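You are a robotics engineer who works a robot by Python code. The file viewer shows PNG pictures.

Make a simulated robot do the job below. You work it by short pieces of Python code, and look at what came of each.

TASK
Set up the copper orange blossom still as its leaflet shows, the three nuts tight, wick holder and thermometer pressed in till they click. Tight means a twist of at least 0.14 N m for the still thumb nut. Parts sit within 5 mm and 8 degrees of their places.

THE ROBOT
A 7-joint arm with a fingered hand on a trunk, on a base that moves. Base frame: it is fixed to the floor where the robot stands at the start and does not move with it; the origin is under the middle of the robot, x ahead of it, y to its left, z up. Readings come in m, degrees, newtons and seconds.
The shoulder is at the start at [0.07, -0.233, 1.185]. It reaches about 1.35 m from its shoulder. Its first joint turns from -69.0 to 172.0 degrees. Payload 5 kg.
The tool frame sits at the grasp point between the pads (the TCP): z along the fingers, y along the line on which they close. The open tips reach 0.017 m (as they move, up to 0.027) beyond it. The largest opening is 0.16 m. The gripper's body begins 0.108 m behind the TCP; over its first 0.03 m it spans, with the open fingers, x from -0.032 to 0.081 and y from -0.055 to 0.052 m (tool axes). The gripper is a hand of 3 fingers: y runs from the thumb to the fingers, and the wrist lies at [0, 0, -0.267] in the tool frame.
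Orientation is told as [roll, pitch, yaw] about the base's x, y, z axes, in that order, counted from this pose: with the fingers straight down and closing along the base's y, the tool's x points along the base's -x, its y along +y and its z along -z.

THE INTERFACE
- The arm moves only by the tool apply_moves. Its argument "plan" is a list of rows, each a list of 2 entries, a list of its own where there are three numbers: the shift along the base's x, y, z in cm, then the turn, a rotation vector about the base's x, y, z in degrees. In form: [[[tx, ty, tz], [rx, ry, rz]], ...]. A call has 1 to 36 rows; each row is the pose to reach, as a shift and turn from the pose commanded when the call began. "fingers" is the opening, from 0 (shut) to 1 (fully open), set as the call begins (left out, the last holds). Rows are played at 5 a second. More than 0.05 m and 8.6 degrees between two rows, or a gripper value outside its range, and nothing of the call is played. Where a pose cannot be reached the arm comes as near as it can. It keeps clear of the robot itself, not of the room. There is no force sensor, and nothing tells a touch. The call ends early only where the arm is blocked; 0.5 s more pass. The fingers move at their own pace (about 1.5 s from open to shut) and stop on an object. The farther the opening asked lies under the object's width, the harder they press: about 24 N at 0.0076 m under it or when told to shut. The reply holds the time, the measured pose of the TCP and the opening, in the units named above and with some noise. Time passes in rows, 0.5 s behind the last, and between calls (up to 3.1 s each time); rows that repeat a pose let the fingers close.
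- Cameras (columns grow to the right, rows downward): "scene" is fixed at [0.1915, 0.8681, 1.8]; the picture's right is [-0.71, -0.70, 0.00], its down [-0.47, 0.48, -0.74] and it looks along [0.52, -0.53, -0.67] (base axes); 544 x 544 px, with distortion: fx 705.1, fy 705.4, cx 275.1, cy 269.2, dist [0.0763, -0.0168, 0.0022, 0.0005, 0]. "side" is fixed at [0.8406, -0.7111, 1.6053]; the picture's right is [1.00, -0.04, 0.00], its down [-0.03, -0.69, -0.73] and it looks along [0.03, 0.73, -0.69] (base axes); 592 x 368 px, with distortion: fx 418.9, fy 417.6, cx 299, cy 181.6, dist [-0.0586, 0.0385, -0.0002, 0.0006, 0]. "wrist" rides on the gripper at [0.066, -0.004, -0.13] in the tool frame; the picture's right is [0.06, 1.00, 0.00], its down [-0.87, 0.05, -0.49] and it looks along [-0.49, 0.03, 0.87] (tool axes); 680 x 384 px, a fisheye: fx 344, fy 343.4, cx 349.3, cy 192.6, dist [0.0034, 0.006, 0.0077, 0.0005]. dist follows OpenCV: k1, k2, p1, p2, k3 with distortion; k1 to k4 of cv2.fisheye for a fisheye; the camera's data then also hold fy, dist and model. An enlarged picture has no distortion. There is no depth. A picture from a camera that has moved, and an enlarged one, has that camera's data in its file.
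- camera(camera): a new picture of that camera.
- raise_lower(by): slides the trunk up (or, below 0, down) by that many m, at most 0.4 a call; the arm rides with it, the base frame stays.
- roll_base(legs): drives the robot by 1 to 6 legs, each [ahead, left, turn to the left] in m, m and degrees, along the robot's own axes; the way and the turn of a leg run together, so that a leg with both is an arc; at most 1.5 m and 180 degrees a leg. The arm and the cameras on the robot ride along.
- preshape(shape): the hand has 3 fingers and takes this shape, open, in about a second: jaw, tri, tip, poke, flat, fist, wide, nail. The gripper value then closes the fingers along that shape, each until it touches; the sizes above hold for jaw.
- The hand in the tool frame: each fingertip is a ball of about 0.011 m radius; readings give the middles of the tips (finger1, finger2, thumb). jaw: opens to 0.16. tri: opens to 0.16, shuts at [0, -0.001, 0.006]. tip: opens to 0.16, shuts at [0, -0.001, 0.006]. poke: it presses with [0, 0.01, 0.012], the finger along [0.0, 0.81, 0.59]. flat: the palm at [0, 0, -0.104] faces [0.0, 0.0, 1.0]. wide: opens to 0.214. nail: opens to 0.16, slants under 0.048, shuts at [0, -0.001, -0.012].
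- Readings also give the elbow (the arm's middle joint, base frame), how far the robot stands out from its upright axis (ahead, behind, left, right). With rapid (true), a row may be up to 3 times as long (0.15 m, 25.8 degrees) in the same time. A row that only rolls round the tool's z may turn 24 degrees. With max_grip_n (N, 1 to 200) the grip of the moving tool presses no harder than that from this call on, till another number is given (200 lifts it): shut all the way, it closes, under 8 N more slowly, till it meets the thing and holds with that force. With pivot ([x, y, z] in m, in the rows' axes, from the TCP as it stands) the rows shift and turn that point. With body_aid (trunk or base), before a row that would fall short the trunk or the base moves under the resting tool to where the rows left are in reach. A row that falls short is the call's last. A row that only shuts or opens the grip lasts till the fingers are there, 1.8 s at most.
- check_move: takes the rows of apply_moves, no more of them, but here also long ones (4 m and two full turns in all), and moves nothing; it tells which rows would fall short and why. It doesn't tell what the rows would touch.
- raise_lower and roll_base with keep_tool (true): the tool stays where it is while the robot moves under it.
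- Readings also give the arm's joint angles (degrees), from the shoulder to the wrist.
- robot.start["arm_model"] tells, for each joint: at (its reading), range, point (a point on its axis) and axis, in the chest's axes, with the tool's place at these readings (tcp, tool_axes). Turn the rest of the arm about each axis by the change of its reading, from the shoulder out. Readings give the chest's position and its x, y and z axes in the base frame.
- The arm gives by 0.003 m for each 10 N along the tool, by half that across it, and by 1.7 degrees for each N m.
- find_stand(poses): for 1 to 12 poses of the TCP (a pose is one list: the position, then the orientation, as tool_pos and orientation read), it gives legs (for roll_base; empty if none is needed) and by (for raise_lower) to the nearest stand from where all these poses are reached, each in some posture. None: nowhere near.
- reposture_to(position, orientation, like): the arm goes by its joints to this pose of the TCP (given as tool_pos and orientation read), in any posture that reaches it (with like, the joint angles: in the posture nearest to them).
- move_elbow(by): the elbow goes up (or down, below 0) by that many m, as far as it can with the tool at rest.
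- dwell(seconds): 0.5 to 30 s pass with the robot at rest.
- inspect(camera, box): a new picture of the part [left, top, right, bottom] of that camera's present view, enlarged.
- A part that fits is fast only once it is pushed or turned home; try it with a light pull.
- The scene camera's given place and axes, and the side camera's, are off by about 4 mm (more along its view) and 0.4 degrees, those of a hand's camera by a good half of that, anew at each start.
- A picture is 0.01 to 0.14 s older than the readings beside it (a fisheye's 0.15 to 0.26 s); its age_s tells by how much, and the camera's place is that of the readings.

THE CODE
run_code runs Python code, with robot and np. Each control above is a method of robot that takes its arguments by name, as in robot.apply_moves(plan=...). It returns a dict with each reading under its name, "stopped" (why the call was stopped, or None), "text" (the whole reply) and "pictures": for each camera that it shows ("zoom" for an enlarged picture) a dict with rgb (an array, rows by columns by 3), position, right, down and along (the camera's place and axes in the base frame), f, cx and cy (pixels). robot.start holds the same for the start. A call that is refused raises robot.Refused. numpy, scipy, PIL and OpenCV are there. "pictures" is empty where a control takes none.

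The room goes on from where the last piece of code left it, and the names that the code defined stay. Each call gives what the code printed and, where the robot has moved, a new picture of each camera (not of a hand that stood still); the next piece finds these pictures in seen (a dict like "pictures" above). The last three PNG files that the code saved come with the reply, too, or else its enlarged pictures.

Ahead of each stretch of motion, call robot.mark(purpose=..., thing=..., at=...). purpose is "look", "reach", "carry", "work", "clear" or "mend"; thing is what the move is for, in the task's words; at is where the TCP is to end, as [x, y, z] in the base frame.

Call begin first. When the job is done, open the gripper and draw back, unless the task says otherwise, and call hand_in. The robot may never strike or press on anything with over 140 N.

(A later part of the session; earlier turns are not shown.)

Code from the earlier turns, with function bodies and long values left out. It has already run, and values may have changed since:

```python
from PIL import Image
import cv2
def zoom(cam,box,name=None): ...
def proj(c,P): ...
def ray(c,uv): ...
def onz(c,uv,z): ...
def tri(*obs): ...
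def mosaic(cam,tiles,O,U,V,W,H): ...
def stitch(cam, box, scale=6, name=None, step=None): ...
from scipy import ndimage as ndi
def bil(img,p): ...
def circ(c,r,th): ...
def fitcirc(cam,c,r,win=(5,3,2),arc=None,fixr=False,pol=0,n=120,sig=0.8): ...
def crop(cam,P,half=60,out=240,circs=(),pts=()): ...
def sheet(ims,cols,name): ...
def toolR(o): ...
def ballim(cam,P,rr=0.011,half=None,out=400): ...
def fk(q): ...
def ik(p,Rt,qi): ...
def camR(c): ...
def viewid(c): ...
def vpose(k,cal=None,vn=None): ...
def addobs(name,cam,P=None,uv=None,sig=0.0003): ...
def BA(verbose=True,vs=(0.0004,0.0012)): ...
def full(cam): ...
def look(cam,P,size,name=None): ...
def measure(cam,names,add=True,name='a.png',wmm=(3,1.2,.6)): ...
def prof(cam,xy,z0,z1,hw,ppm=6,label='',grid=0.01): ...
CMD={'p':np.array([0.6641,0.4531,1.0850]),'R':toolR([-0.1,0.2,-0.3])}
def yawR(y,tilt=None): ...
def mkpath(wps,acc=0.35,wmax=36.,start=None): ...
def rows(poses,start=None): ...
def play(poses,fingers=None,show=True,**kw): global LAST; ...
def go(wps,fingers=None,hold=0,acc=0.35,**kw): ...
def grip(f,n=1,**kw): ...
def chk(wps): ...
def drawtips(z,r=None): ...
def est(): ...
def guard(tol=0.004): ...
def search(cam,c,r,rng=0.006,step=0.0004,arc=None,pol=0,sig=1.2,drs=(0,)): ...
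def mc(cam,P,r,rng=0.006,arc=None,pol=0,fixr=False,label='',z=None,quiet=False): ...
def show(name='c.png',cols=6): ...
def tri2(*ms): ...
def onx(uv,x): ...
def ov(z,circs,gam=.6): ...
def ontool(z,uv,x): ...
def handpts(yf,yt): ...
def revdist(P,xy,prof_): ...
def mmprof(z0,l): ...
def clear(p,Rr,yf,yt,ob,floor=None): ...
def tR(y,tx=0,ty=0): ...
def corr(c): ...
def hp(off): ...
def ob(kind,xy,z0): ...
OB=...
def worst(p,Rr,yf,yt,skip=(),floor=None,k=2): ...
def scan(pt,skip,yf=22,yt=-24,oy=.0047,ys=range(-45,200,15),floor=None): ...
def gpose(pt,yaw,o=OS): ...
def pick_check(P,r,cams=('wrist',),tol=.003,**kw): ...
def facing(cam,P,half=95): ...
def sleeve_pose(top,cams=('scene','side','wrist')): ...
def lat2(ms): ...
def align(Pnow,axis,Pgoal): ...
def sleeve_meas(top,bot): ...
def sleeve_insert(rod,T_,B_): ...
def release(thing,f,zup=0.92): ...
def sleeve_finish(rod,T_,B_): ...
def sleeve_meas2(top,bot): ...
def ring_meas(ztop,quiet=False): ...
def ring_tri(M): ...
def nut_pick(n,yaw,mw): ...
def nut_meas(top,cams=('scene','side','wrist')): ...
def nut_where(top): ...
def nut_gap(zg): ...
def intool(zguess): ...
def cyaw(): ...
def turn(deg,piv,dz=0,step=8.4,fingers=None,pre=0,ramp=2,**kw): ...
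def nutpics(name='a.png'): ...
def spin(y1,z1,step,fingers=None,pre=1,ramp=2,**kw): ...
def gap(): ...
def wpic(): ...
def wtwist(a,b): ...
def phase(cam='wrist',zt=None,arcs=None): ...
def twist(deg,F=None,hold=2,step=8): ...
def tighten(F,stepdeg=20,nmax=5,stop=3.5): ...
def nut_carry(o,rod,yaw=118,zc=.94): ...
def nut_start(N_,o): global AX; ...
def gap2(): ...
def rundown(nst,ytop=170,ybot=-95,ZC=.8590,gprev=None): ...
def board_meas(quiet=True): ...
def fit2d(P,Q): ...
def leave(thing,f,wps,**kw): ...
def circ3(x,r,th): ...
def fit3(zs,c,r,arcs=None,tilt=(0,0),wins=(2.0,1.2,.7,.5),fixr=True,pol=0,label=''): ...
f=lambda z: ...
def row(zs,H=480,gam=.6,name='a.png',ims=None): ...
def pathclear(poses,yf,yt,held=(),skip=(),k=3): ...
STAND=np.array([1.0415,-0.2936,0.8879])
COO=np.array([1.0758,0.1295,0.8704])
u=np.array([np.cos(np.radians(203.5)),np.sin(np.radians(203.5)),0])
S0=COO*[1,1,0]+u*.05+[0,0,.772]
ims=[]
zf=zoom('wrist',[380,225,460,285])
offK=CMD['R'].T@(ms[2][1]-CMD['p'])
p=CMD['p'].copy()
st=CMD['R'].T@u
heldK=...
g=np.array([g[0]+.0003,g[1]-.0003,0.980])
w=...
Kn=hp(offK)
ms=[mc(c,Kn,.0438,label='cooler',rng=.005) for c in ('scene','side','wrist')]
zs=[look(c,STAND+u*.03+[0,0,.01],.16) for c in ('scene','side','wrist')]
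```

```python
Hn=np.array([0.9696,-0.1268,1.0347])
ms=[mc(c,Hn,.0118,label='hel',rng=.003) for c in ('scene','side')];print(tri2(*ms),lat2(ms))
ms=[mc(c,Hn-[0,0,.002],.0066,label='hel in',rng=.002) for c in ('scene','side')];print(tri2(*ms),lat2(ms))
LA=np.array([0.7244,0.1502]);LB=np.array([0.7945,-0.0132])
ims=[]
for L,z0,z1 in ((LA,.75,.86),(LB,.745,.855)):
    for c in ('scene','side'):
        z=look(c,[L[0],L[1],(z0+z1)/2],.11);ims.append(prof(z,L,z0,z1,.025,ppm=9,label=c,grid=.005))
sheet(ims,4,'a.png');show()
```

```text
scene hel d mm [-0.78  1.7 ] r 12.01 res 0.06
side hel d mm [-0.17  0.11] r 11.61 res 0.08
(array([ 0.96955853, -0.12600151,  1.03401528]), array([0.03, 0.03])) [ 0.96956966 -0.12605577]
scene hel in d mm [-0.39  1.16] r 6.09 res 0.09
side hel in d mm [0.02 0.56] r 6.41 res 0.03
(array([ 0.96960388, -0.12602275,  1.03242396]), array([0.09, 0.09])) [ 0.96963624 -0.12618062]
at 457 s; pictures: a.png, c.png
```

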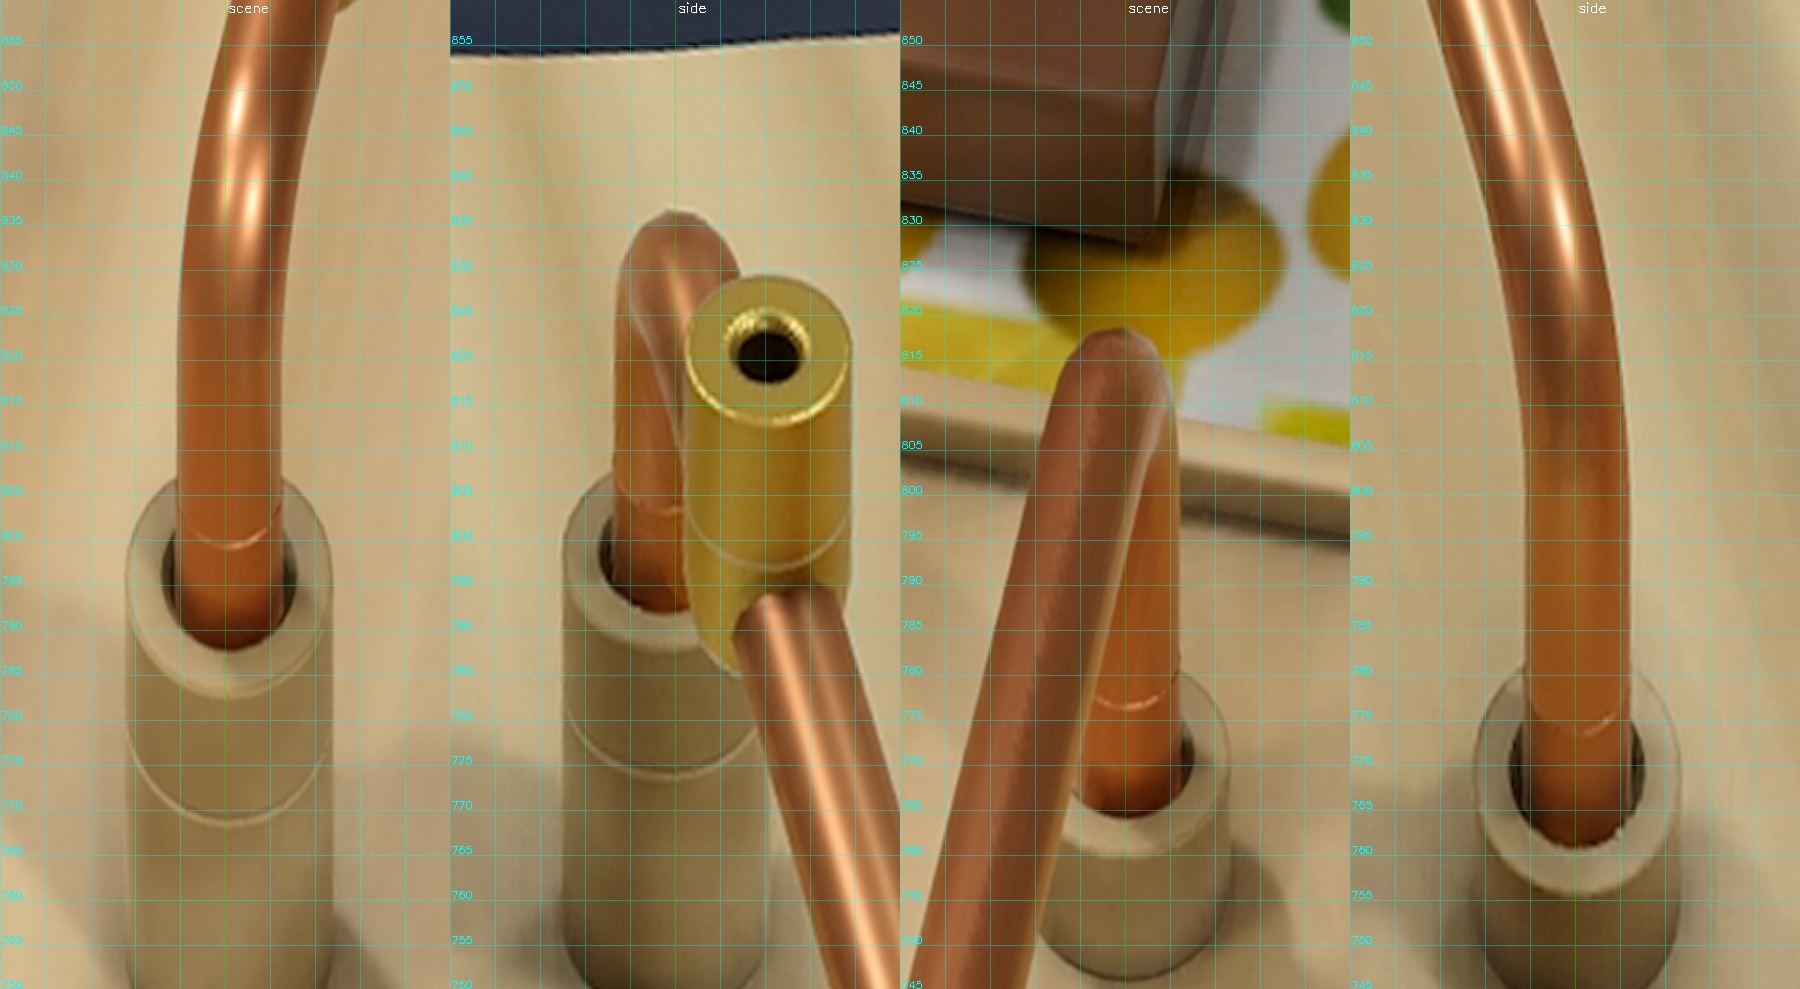

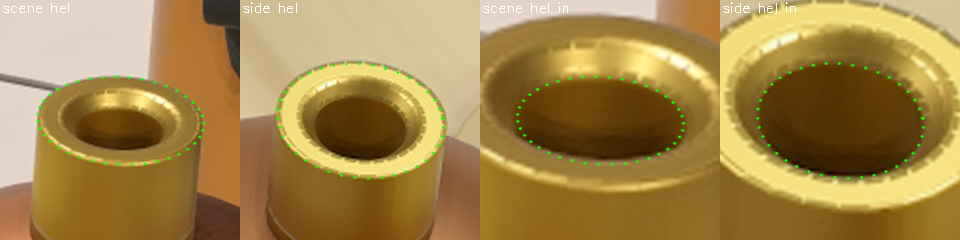

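```python
HS=np.array([0.9696,-0.1261,1.0340]);LA=np.array([0.7234,0.1507]);LB=np.array([0.7949,-0.0141])
p=CMD['p'].copy()+[-.0004,.0016,0]
robot.mark(purpose='carry',thing='cooler',at=[p[0],p[1],0.958])
go([([p[0],p[1],0.976],None,.03,.002),([p[0],p[1],0.958],None,.025)])
est()
Kn=np.array([1.0409,-0.2923,0.974])
ms=[mc(c,Kn,.0438,label='cooler',rng=.004) for c in ('scene','side','wrist')];print(Kn,tri2(*ms[:2]),lat2(ms[:2]))
dW=ms[2][1]-tri2(*ms[:2])[0]
m=mc('wrist',Kn-[0,0,.0726]+dW*[1,1,0],.0105,label='inner',rng=.004)
show()
zs=[look(c,STAND+u*.04-[0,0,.01],.13) for c in ('scene','side','wrist')]
row(zs,640)
```

```text
t 458.0 n 5 cmd [ 1.0397 -0.2907  0.958 ] err mm [ 2.3 -1.9  3.2] deg [ 0.22  0.01 -0.1 ] open 0.0783 tips [[0.0151, 0.0472, 0.0063], [-0.0144, 0.0479, 0.0066], [-0.0002, -0.0542, 0.0052]] q [125.9, 38.9, -132.8, 93.1, -70.1, 25.9, 19.3]
bias mm: reading [ 2.3 -1.9  3.2] camera [ 1.7 -1.2  2.6]
scene cooler d mm [ 2.47 -3.15] r 44.04 res 0.04
side cooler d mm [0.95 1.39] r 43.92 res 0.06
wrist cooler d mm [ 0.49 -0.21] r 43.96 res 0.08
[ 1.0409 -0.2923  0.974 ] (array([ 1.04113037, -0.29238472,  0.9761792 ]), array([0.02, 0.02])) [ 1.04113058 -0.29240875]
wrist inner d mm [-0.42 -0.84] r 10.48 res 0.08
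at 458 s; pictures: scene, wrist, side, c.png, a.png
```

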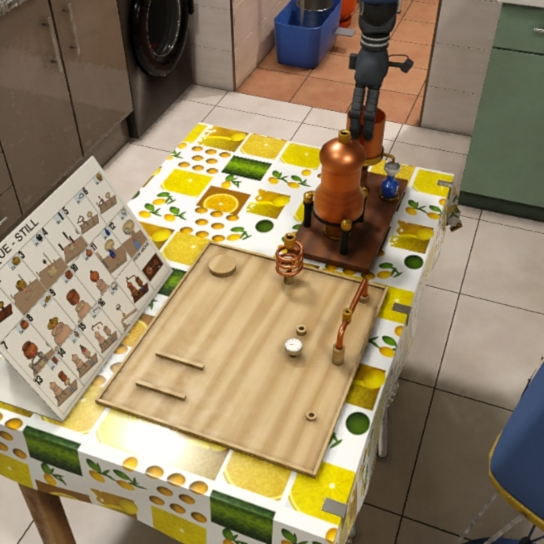

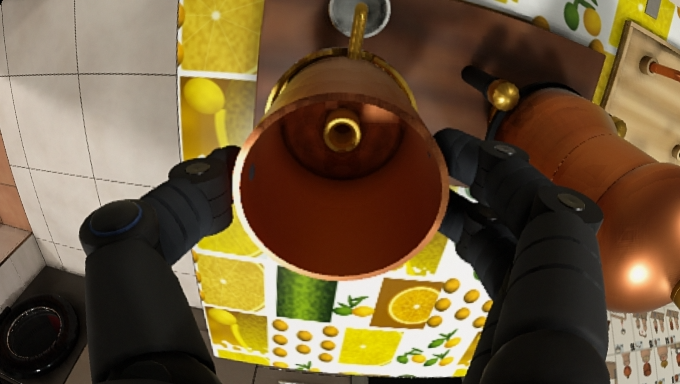

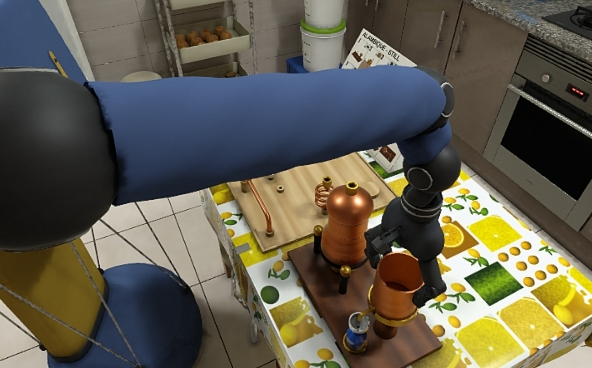

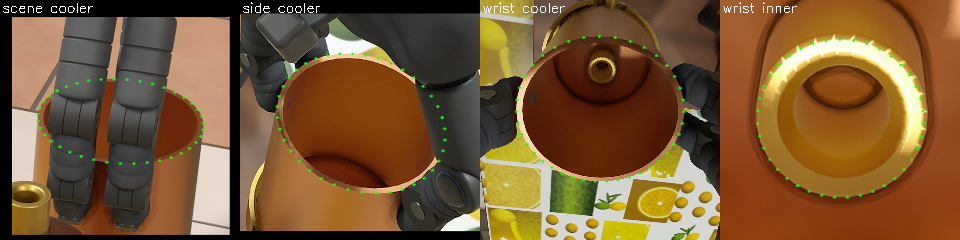

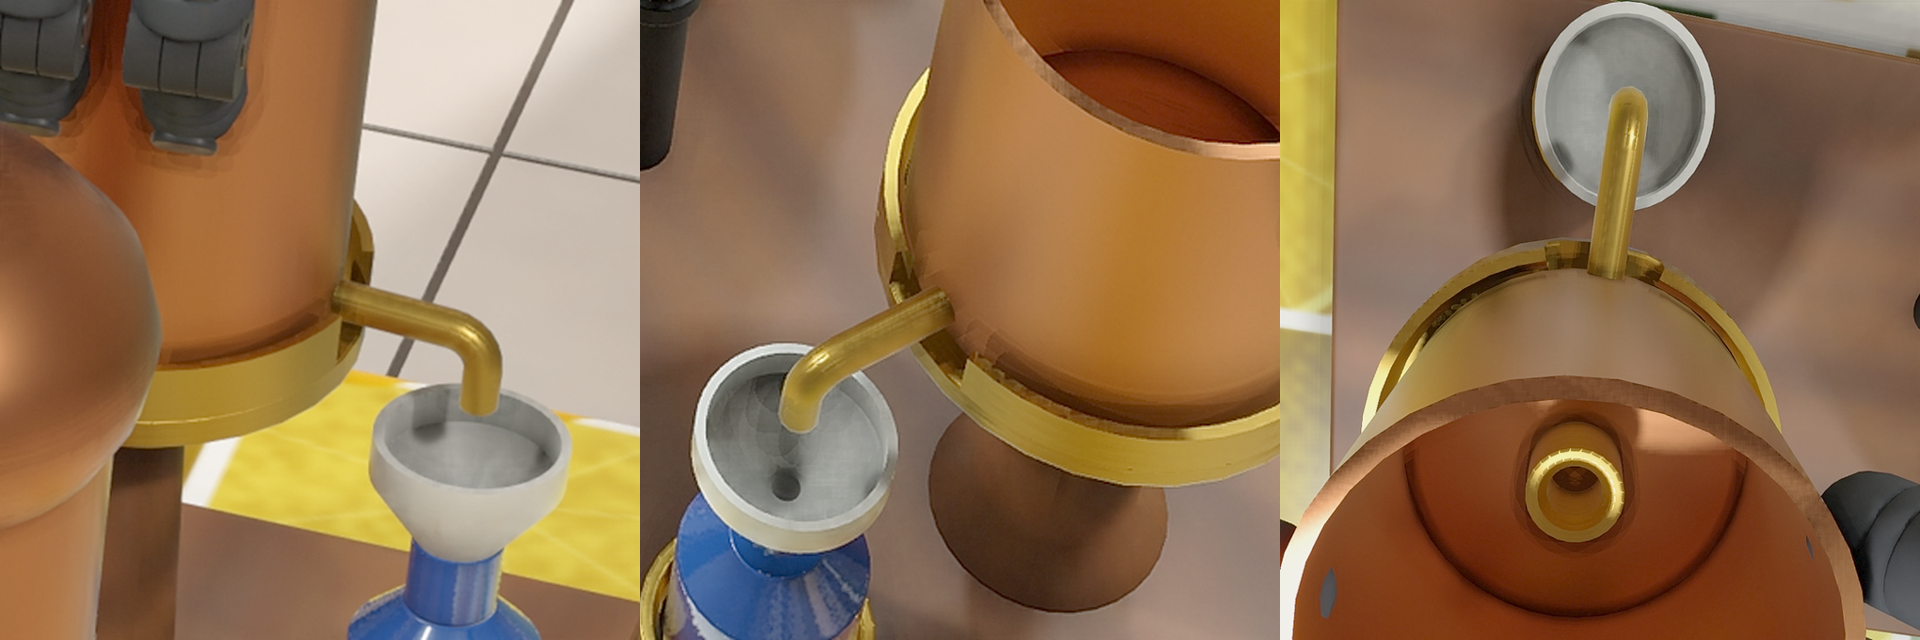

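```python
KC=np.array([1.0411,-0.2924,0.9762])
OB['cooler']=(KC[:2].copy(),[(0,.876),(.044,.8761),(.044,.9762),(0,.97621)])
COI=np.array([0.9443,0.0559,0.8816]);YO=113
gO=gpose([COI[0]-.001,COI[1]+.0005,.874],YO,np.array([0,.0035,.0055]))
p=CMD['p'].copy()
release('cooler',.68,1.02)
go([([p[0],p[1],1.025],None,.16)])
robot.mark(purpose='reach',thing='coil',at=gO.tolist())
w=[([1.03,-0.265,1.09],42,.22,.04),([gO[0],gO[1],1.09],105,.25,.06),([gO[0],gO[1],0.912],YO,.16)]
assert pathclear(mkpath(w),64,-66,k=4)>8
chk(w)
go(w,fingers=.22,max_grip_n=16)
est()
ms=[mc(c,COI,.0118,label='coil',rng=.004) for c in ('scene','side','wrist')];print(tri2(*ms[:2]),lat2(ms[:2]))
ms=[mc(c,KC,.0438,label='cooler',rng=.003) for c in ('scene','side')];print(tri2(*ms),lat2(ms))
show()
ims=[]
for c in ('scene','side'):
    z=look(c,[COI[0],COI[1],.82],.15);ims.append(prof(z,COI[:2],.74,.90,.045,ppm=7,label=c,grid=.01))
sheet(ims,2,'a.png')
```

```text
t 459.3 n 1 cmd [ 1.0397 -0.2907  0.958 ] err mm [ 1.8 -0.8  1.1] deg [ 0.22  0.01 -0.1 ] open 0.1059 tips [[0.0143, 0.0639, 0.0058], [-0.0154, 0.0651, 0.0065], [-0.0002, -0.066, 0.0053]] q [125.8, 39.0, -132.8, 93.2, -69.9, 25.7, 19.4]
t 460.9 n 5 cmd [ 1.0397 -0.2907  1.025 ] err mm [ 1.4 -0.4  1.9] deg [ 0.22  0.01 -0.1 ] open 0.106 tips [[0.0143, 0.0639, 0.0058], [-0.0154, 0.0651, 0.0065], [-0.0002, -0.066, 0.0053]] q [130.0, 37.8, -132.4, 91.3, -74.0, 30.0, 17.1]
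path clearance [('still', 35.0), ('cooler', 38.4), ('coil', 45.8), ('rodL', 94.7)]
every row is in reach
fingertips at the last pose, as now bent (base frame): [[0.895, 0.018, 0.906], [0.882, 0.045, 0.905], [1.008, 0.083, 0.907]]
t 465.2 n 20 cmd [0.9465 0.0578 0.912 ] err mm [ 1.6 -0.7  0.7] deg [ 0.28  0.12 -0.1 ] open 0.036 tips [[0.0157, 0.0283, 0.0056], [-0.0146, 0.028, 0.0053], [0.0003, -0.0291, 0.0046]] q [122.7, 16.2, -125.4, 105.7, -57.4, 23.5, -26.6]
bias mm: reading [ 1.6 -0.7  0.7] camera [ 0.7  0.3 -0.1]
scene coil d mm [-0.34  0.41] r 11.92 res 0.04
side coil d mm [-0.05  0.01] r 11.9 res 0.03
wrist coil d mm [ 0.14 -0.16] r 11.61 res 0.09
(array([0.94422547, 0.05610209, 0.88136884]), array([0.07, 0.07])) [0.94426262 0.05598307]
scene cooler d mm [ 0.07 -0.14] r 43.84 res 0.02
side cooler d mm [ 0.43 -0.4 ] r 43.94 res 0.06
(array([ 1.04146228, -0.29277817,  0.97606309]), array([0.11, 0.11])) [ 1.04146353 -0.2929399 ]
at 465 s; pictures: scene, wrist, side, c.png, a.png
```

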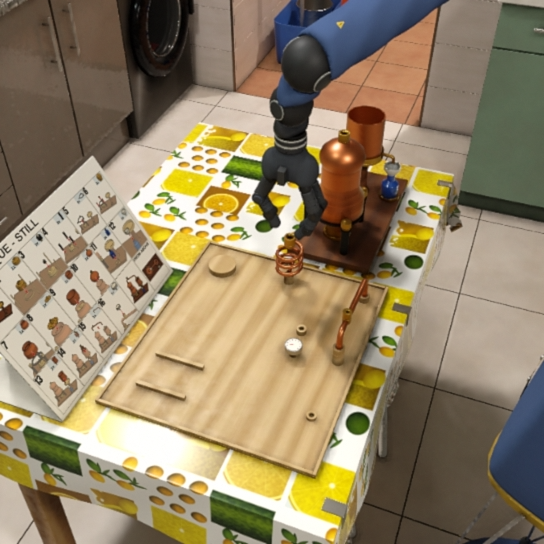

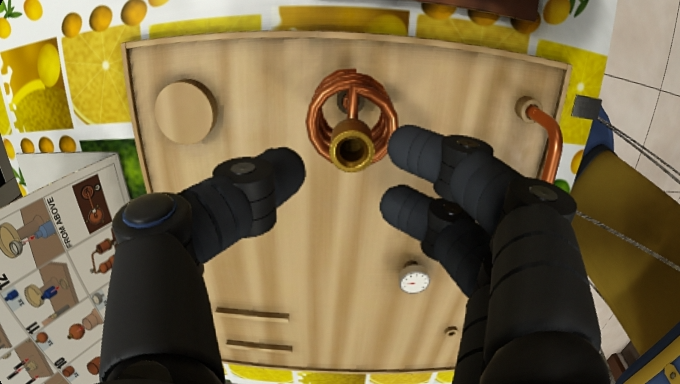

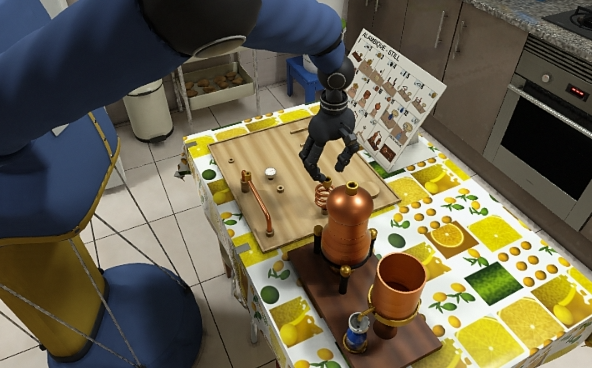

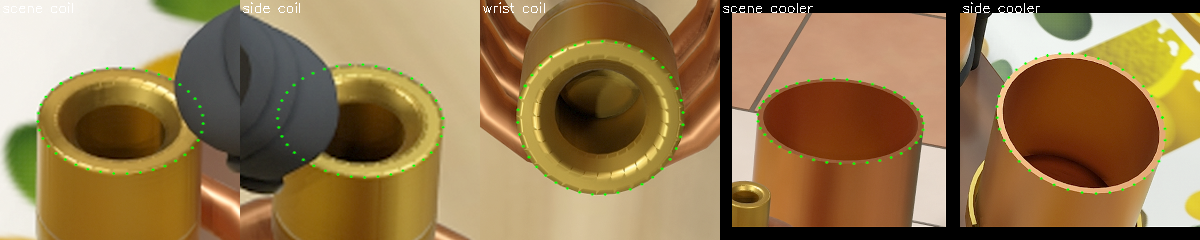

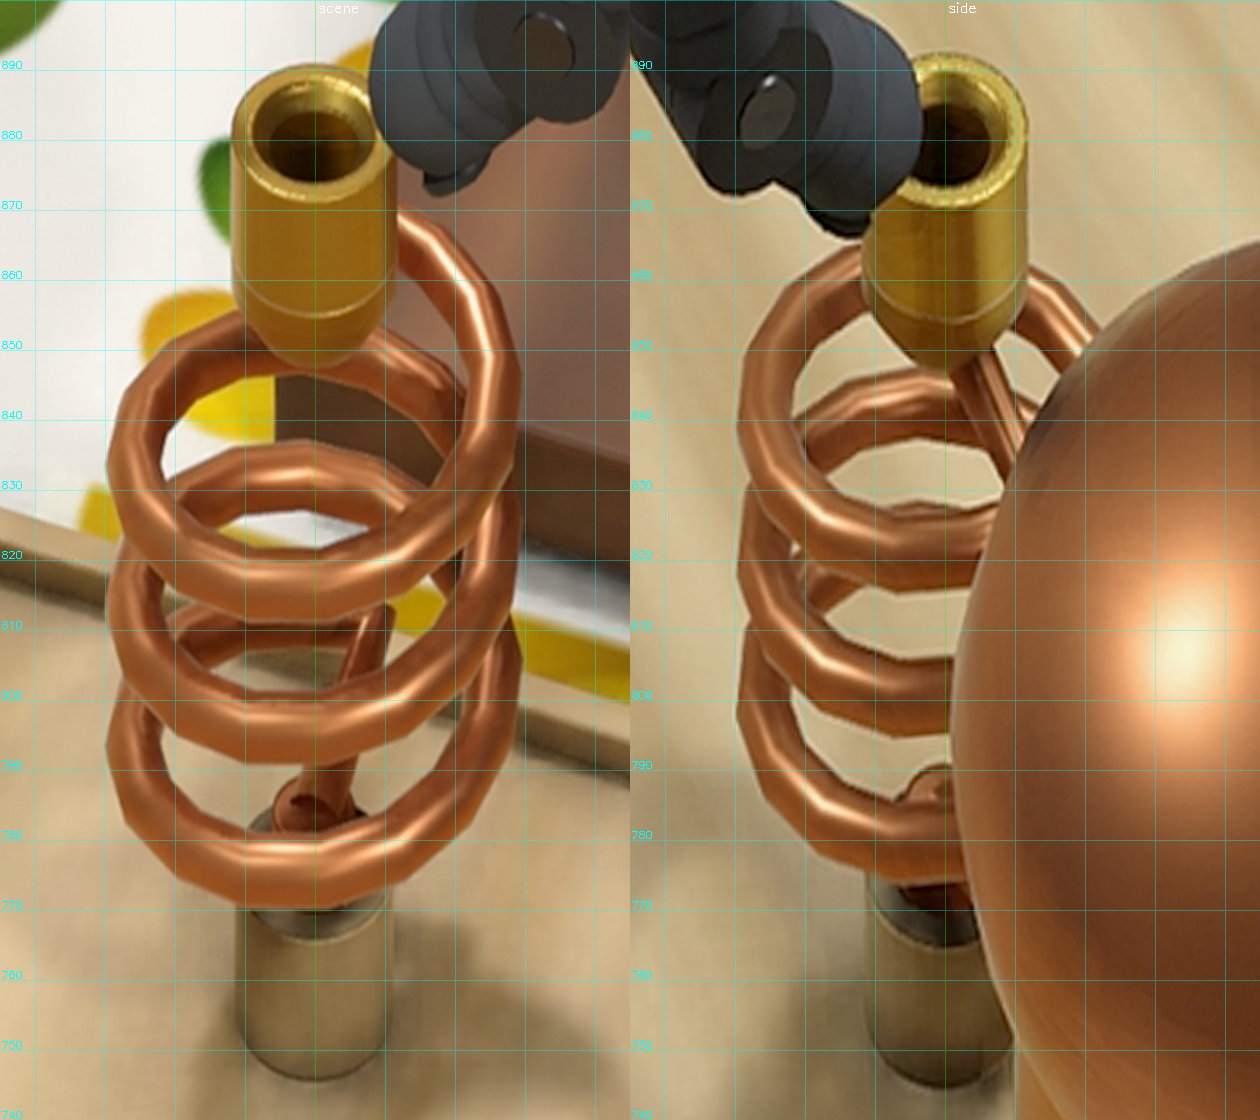

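```python
KC=np.array([1.0414,-0.2928,0.9761]);COI=np.array([0.9442,0.0560,0.8814])
g=np.array([0.9470,0.0572,0.8782])
robot.mark(purpose='reach',thing='coil',at=g.tolist())
go([(g,None,.07)])
guard()
pick_check(np.array([0.9440,0.0559,COI[2]]),.0117)
grip(0,max_grip_n=16)
est()
ms=[mc(c,COI,.0118,label='coil',rng=.004) for c in ('scene','side','wrist')];print(tri2(*ms[:2]))
offO=CMD['R'].T@(ms[2][1]-CMD['p']);print(offO)
show()
```

```text
t 466.3 n 4 cmd [0.947  0.0572 0.8782] err mm [ 2.1 -0.6  1.8] deg [ 0.28  0.12 -0.1 ] open 0.036 tips [[0.0157, 0.0283, 0.0056], [-0.0146, 0.028, 0.0053], [0.0003, -0.0291, 0.0046]] q [120.7, 15.6, -126.7, 105.5, -55.8, 21.3, -26.3]
wrist check d mm [ 0.18 -1.16] r 11.64 res 0.05
t 468.2 n 1 cmd [0.947  0.0572 0.8782] err mm [ 0.8 -0.5  0.8] deg [ 0.28  0.12 -0.1 ] open 0.0132 tips [[0.0149, 0.0163, 0.0059], [-0.0157, 0.0173, 0.0058], [-0.0006, -0.0166, 0.004]] q [120.6, 15.6, -126.7, 105.6, -55.8, 21.2, -26.2]
bias mm: reading [ 0.8 -0.5  0.8] camera [ 0.  -0.3 -0.2]
scene coil d mm [-1.21  0.1 ] r 11.97 res 0.08
side coil d mm [-1.15  0.15] r 11.96 res 0.05
wrist coil d mm [-1.28 -0.66] r 11.96 res 0.03
(array([0.94302095, 0.05610897, 0.88141123]), array([0.03, 0.03]))
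[ 0.00011529  0.00447643 -0.0032    ]
at 468 s; pictures: scene, wrist, side, c.png
```

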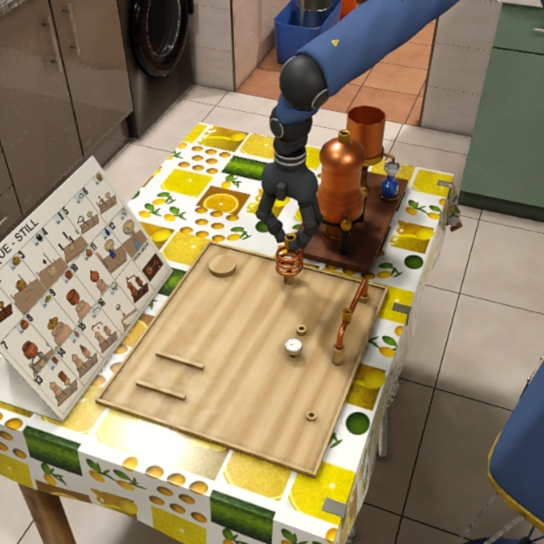

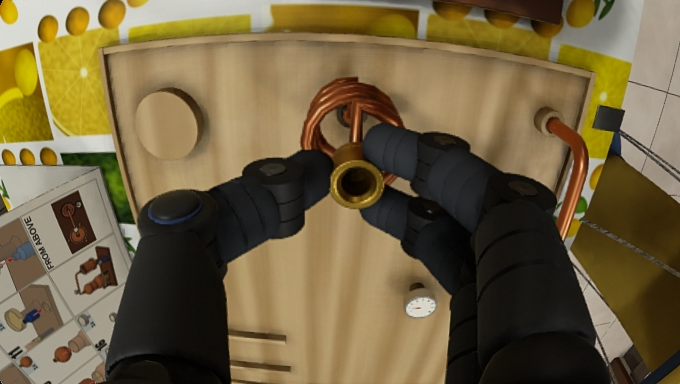

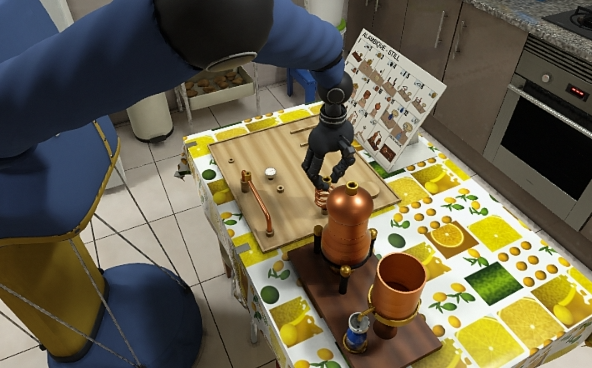

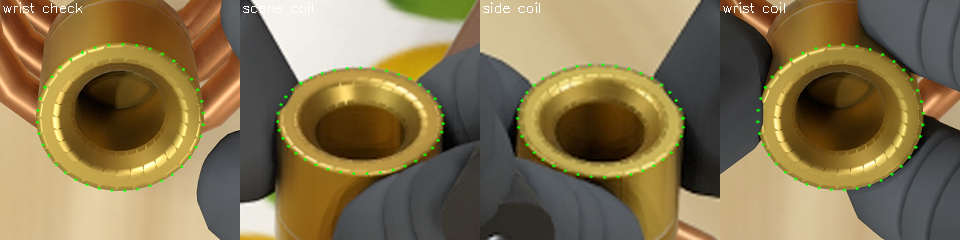

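```python
OB.pop('coil')
p=CMD['p'].copy()
heldO=[[0,4,10,12],[0,4,55,32],[0,4,75,32],[0,4,105,10],[0,4,116,10]]
g=KC-CMD['R']@offO;g=np.array([g[0],g[1],1.108])
robot.mark(purpose='carry',thing='coil',at=[g[0],g[1],1.003])
w=[([p[0],p[1],0.905],None,.05,.001),([p[0],p[1],1.0],None,.16,.04),([1.065,-0.09,1.125],None,.2,.1),([g[0],g[1],1.125],None,.18,.012),(g,None,.06)]
assert pathclear(mkpath(w),17,-17,heldO,k=4)>4
chk(w)
go(w)
est()
On=hp(offO)
ms=[mc(c,On,.0118,label='coil',rng=.005) for c in ('scene','side','wrist')];print(On,tri2(*ms[:2]),lat2(ms[:2]))
show()
ims=[]
for c in ('scene','side'):
    z=look(c,[KC[0],KC[1],1.04],.17);ims.append(prof(z,KC[:2],.96,1.13,.045,ppm=7,label=c,grid=.01))
sheet(ims,2,'a.png')
```

```text
path clearance [('cooler', 5.8), ('still', 17.9), ('stand', 95.0), ('rodL', 99.2)]
every row is in reach
fingertips at the last pose, as now bent (base frame): [[1.037, -0.312, 1.102], [1.025, -0.285, 1.102], [1.061, -0.285, 1.104]]
t 472.9 n 21 cmd [ 1.0455 -0.2909  1.108 ] err mm [ 1.8 -1.1 -0.3] deg [-0.03  0.32  0.  ] open 0.0117 tips [[0.0149, 0.0163, 0.0059], [-0.0157, 0.0173, 0.0058], [-0.0005, -0.0151, 0.0044]] q [138.5, 31.7, -141.5, 87.7, -71.2, 40.2, -69.1]
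bias mm: reading [ 1.8 -1.1 -0.3] camera [ 2.1 -0.  -1.5]
scene coil d mm [-2.61  4.22] r 11.75 res 0.08
side coil d mm [-0.05 -2.48] r 11.44 res 0.02
wrist coil d mm [-0.32 -0.44] r 11.88 res 0.05
[ 1.0414 -0.2928  1.1112] (array([ 1.04228492, -0.29312543,  1.10854853]), array([0.15, 0.15])) [ 1.04228733 -0.29332682]
at 473 s; pictures: scene, wrist, side, c.png, a.png
```

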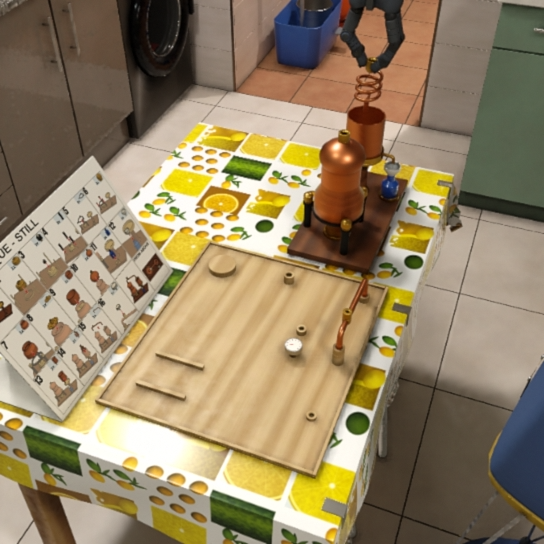

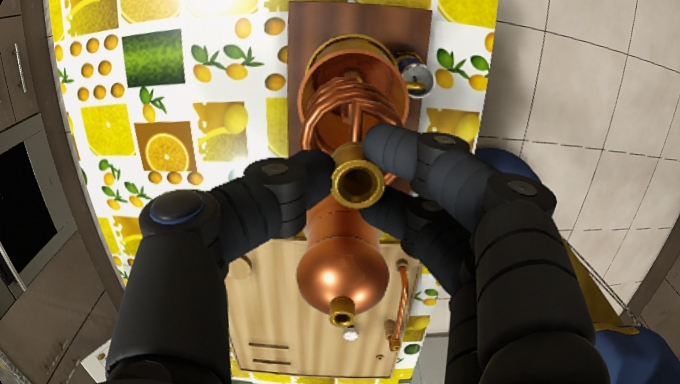

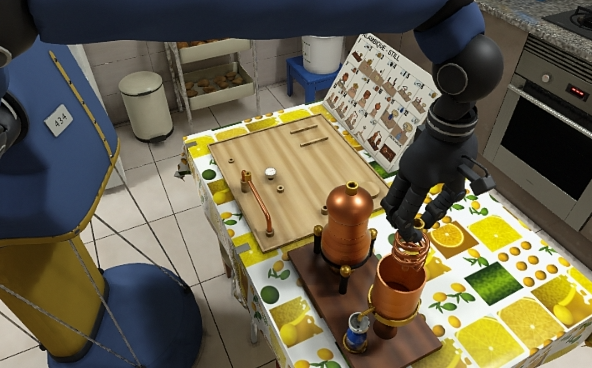

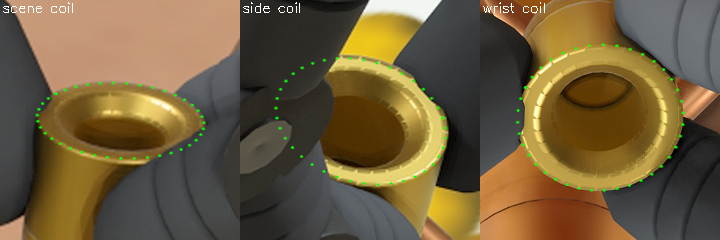

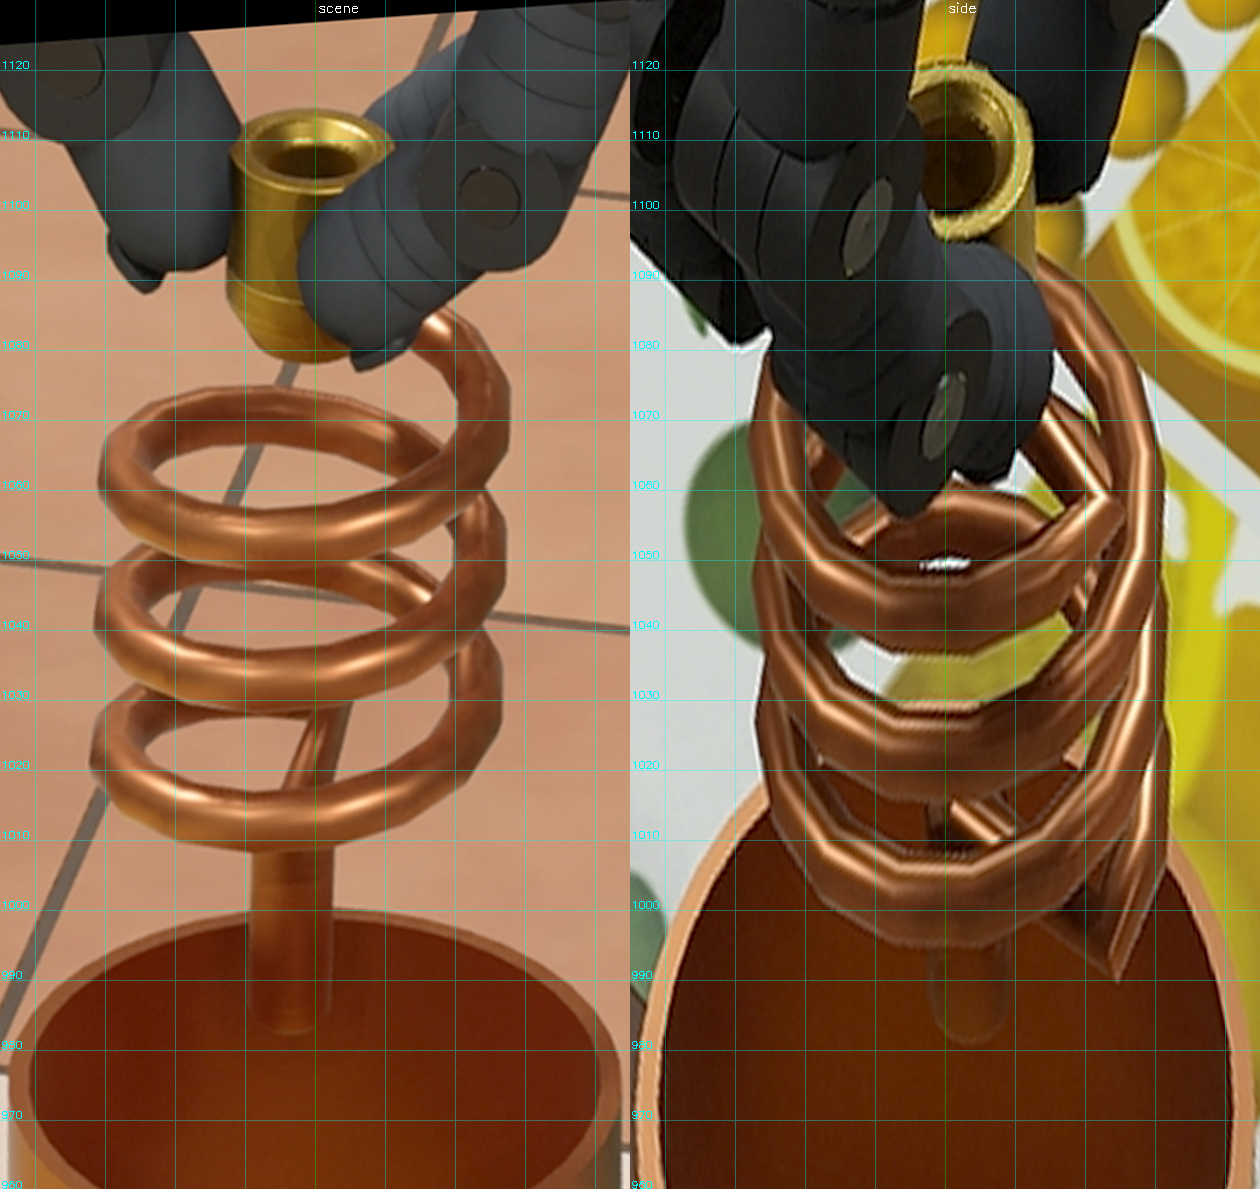

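```python
def edges(z,xy,z0,z1,r,rng=.006,ppm=20):
    """sideways offset (m) of an upright cylinder of radius r from xy, in picture z, between two heights; and the sideways unit vector"""
    d=np.array(xy[:2])-z['position'][:2];d/=np.linalg.norm(d);uu=np.array([d[1],-d[0],0])
    s=np.arange(-(r+rng+.002),r+rng+.002,1e-3/ppm);h=np.linspace(z0,z1,40)
    P=np.array([xy[0],xy[1],0])+s[None,:,None]*uu+h[:,None,None]*np.array([0,0,1.])
    v=bil(np.sqrt(z['rgb'].astype(np.float32)+8),proj(z,P.reshape(-1,3)).reshape(len(h),len(s),2)).mean(0)
    g=np.linalg.norm(np.gradient(ndi.gaussian_filter1d(v,ppm*.15,axis=0),axis=0),axis=1)
    best=max(((np.sqrt(np.interp(o-r-dr,s,g)*np.interp(o+r+dr,s,g)),o,r+dr) for o in np.arange(-rng,rng,5e-5) for dr in np.arange(-4e-4,4.1e-4,1e-4)))
    return best[1],uu[:2],best[2]
def axisxy(zs,xy,hs,r,rng=.003):
    E=[edges(z,xy,h[0],h[1],r,rng) for z,h in zip(zs,hs)];print('offsets mm',[round(e[0]*1e3,2) for e in E],'r',[round(e[2]*1e3,2) for e in E])
    return np.array(xy[:2])+np.linalg.lstsq(np.array([e[1] for e in E]),np.array([e[0] for e in E]),rcond=None)[0]
t0=np.array([1.0456,-0.2925,0.99])
zs=[look(c,t0,.05) for c in ('scene','side')]
tip=axisxy(zs,t0,[(.986,.994),(.986,.992)],.0058);print(tip)
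zw=look('wrist',t0-[0,0,.02],.07)
row(None,640,ims=[prof(z,tip,.97,1.005,.0175,ppm=18,grid=.005) for z in zs]+[ov(zw,[(np.array([tip[0],tip[1],.9855]),.0058),(KC-[0,0,.0726],.0105)],.5)])
```

```text
offsets mm [np.float64(0.0), np.float64(-0.05)] r [np.float64(6.1), np.float64(6.0)]
[ 1.04556647 -0.29245466]
at 473 s; pictures: a.png
```

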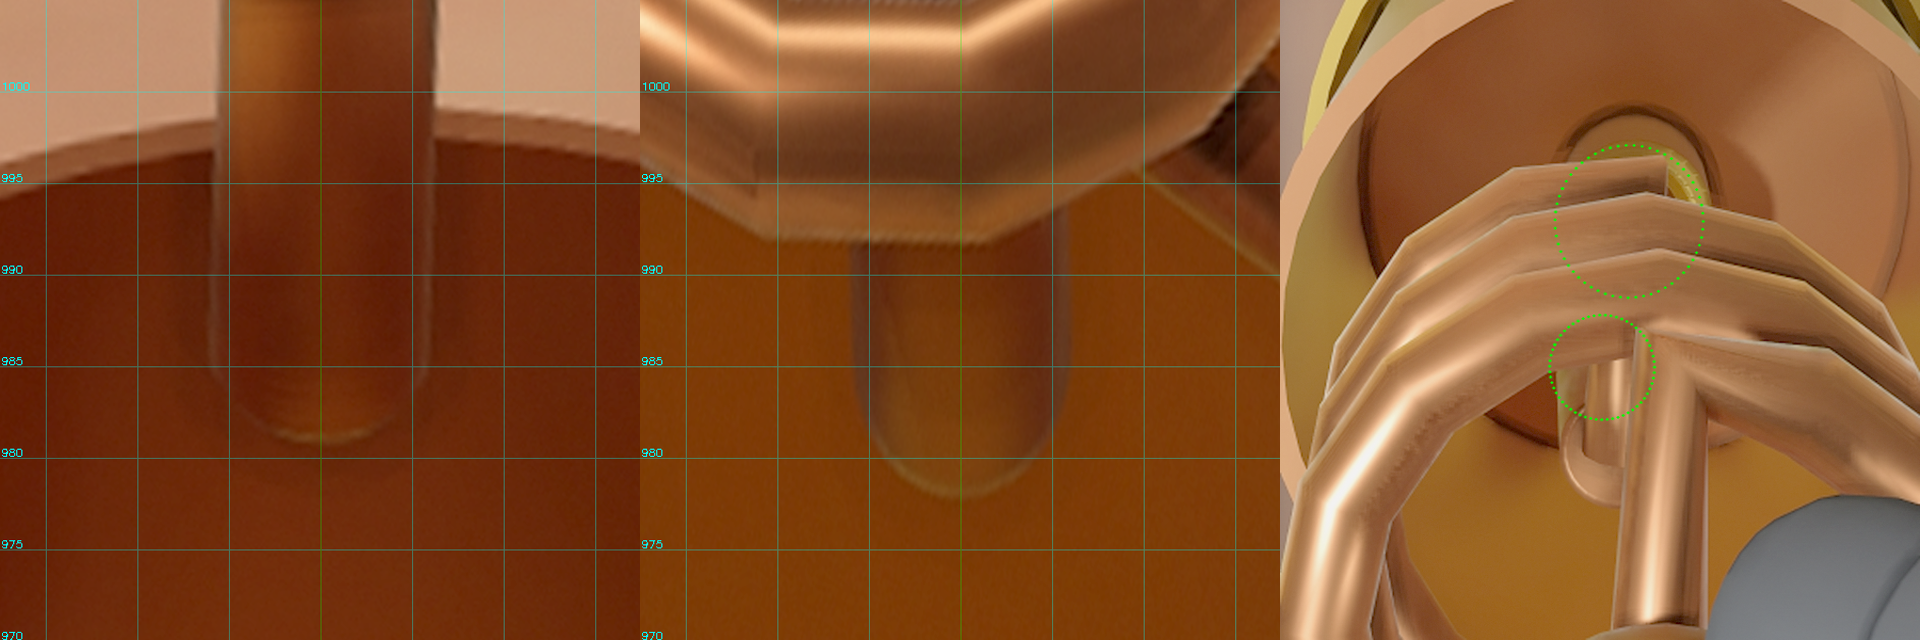

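```python
tip=np.array([1.0457,-0.2925,0.9845]);top=np.array([1.0423,-0.2931,1.1086])
offTop=CMD['R'].T@(top-CMD['p']);offTip=CMD['R'].T@(tip-CMD['p'])
pg,Rg=align(tip,top-tip,[KC[0],KC[1],0.9075])
robot.mark(purpose='carry',thing='coil',at=[pg[0],pg[1],pg[2]-.025])
go([(pg+[0,0,.055],Rg,.06,.01),(pg,None,.06)])
est()
On=hp(offTop)
ms=[mc(c,On,.0118,label='coil',rng=.004) for c in ('scene','side','wrist')];print(On,tri2(*ms[:2]),lat2(ms[:2]))
ms=[mc(c,KC,.0438,label='cooler',rng=.003) for c in ('scene','side','wrist')];print(tri2(*ms[:2]),lat2(ms[:2]))
show()
ims=[]
for c in ('scene','side'):
    z=look(c,[KC[0],KC[1],.99],.12);ims.append(prof(z,KC[:2],.945,1.045,.05,ppm=6.4,label=c,grid=.01))
zw=look('wrist',KC-[0,0,.06],.07)
row(None,640,ims=ims+[ov(zw,[(KC-[0,0,.0726],.0105)],.5)])
```

```text
t 475.0 n 8 cmd [ 1.0446 -0.2906  1.031 ] err mm [ 0.3 -0.2  0.8] deg [0.11 0.1  0.01] open 0.0115 tips [[0.0149, 0.0163, 0.0059], [-0.0157, 0.0173, 0.0058], [0.0007, -0.0141, 0.0052]] q [132.3, 34.4, -138.0, 89.8, -70.9, 34.5, -67.1]
bias mm: reading [ 0.3 -0.2  0.8] camera [ 0.4  1.4 -0.6]
scene coil d mm [-1.3   0.15] r 12.02 res 0.06
side coil d mm [-1.    0.81] r 11.91 res 0.03
wrist coil d mm [-1.64  1.25] r 12.19 res 0.03
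[ 1.0414     -0.2928      1.03164802] (array([ 1.04008586, -0.29233513,  1.0319263 ]), array([0.22, 0.22])) [ 1.0400896  -0.29264502]
scene cooler d mm [-0.07  0.06] r 43.82 res 0.04
side cooler d mm [0.2  0.11] r 43.97 res 0.07
wrist cooler d mm [0.08 0.22] r 44.4 res 0.05
(array([ 1.04147526, -0.29277056,  0.976112  ]), array([0.12, 0.12])) [ 1.04147661 -0.29294469]
at 475 s; pictures: scene, wrist, side, c.png, a.png
```

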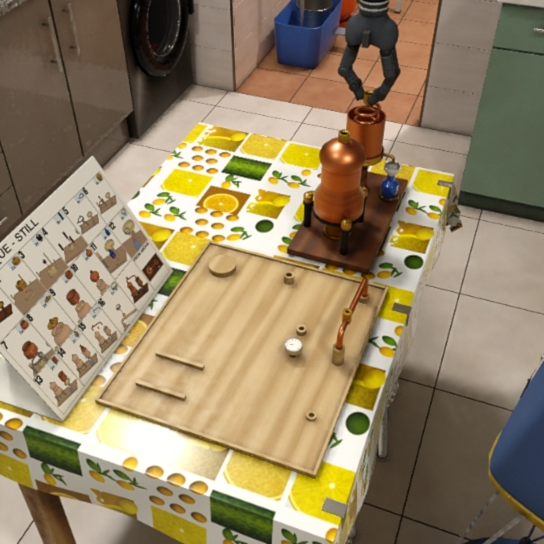

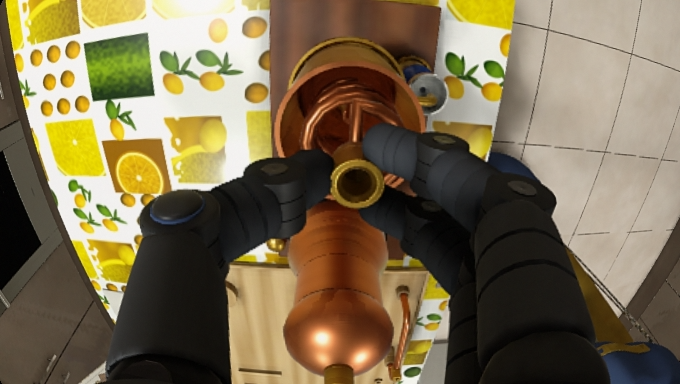

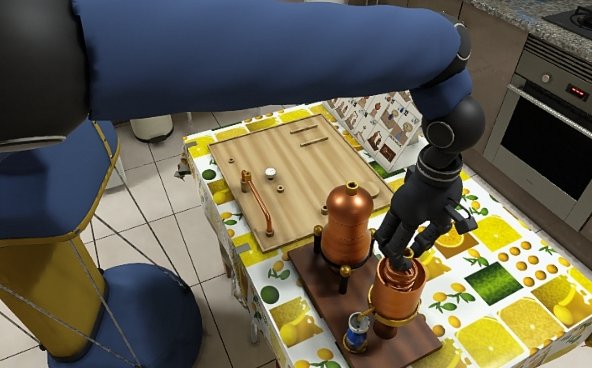

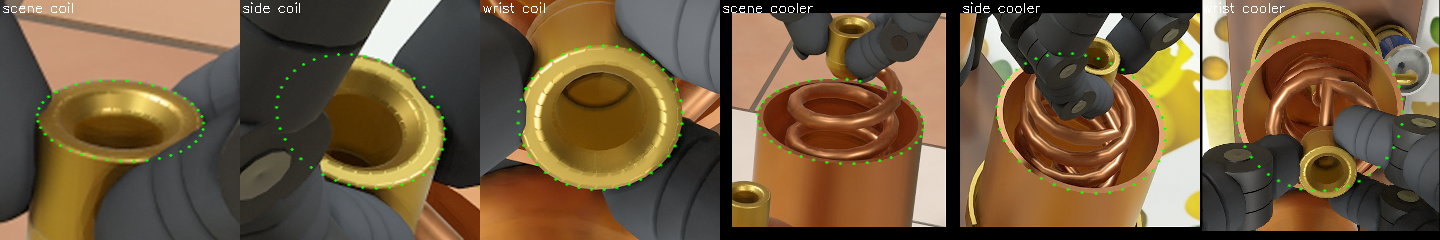

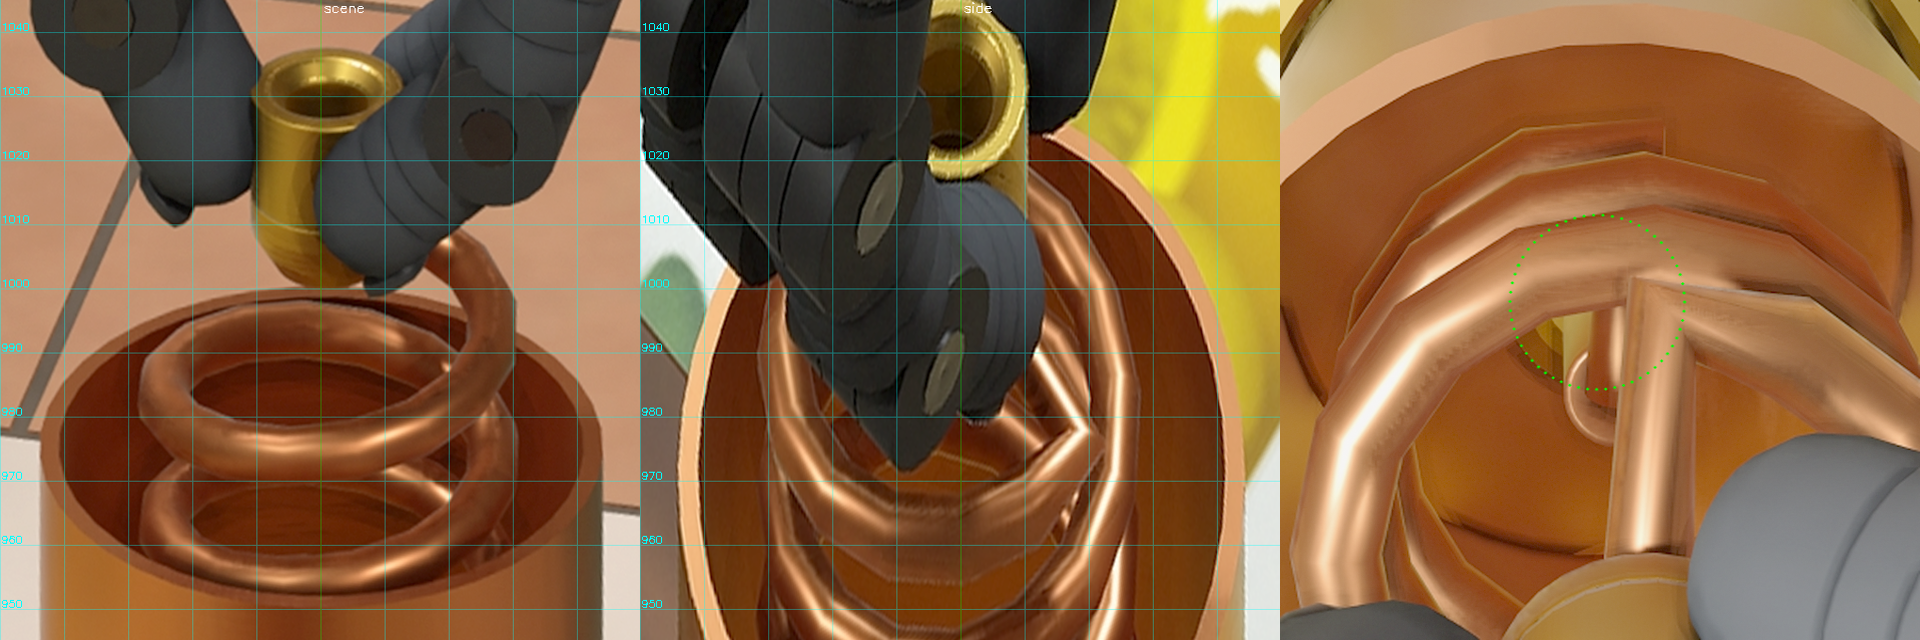

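```python
p=CMD['p'].copy()+[.0011,-.0002,0]
robot.mark(purpose='carry',thing='coil',at=[p[0],p[1],1.004])
go([([p[0],p[1],1.0295],None,.015,.001),([p[0],p[1],1.0045],None,.022)])
est()
On=np.array([KC[0],KC[1],1.006])
ms=[mc(c,On,.0118,label='coil',rng=.005) for c in ('scene','side','wrist')];print(On,tri2(*ms[:2]),lat2(ms[:2]))
show()
ims=[]
for c in ('scene','side'):
    z=look(c,[KC[0],KC[1],.99],.12);ims.append(prof(z,KC[:2],.935,1.035,.05,ppm=6.4,label=c,grid=.01))
zw=look('wrist',KC-[0,0,.06],.07)
row(None,640,ims=ims+[ov(zw,[(KC-[0,0,.0726],.0105)],.5)])
```

```text
t 476.7 n 7 cmd [ 1.0457 -0.2908  1.0045] err mm [ 0.5 -0.4 -0.2] deg [0.15 0.01 0.1 ] open 0.0115 tips [[0.0149, 0.0163, 0.0059], [-0.0157, 0.0173, 0.0058], [0.0007, -0.0141, 0.0052]] q [130.5, 35.0, -137.7, 90.4, -69.6, 32.7, -66.2]
bias mm: reading [ 0.5 -0.4 -0.2] camera [ 1.6  0.2 -0.6]
scene coil d mm [ 0.06 -0.17] r 12.01 res 0.05
side coil d mm [0.15 0.09] r 11.57 res 0.04
wrist coil d mm [-0.37  0.66] r 12.13 res 0.02
[ 1.0414 -0.2928  1.006 ] (array([ 1.04143419, -0.29283394,  1.006113  ]), array([0.07, 0.07])) [ 1.04143513 -0.29293981]
at 477 s; pictures: scene, wrist, side, c.png, a.png
```

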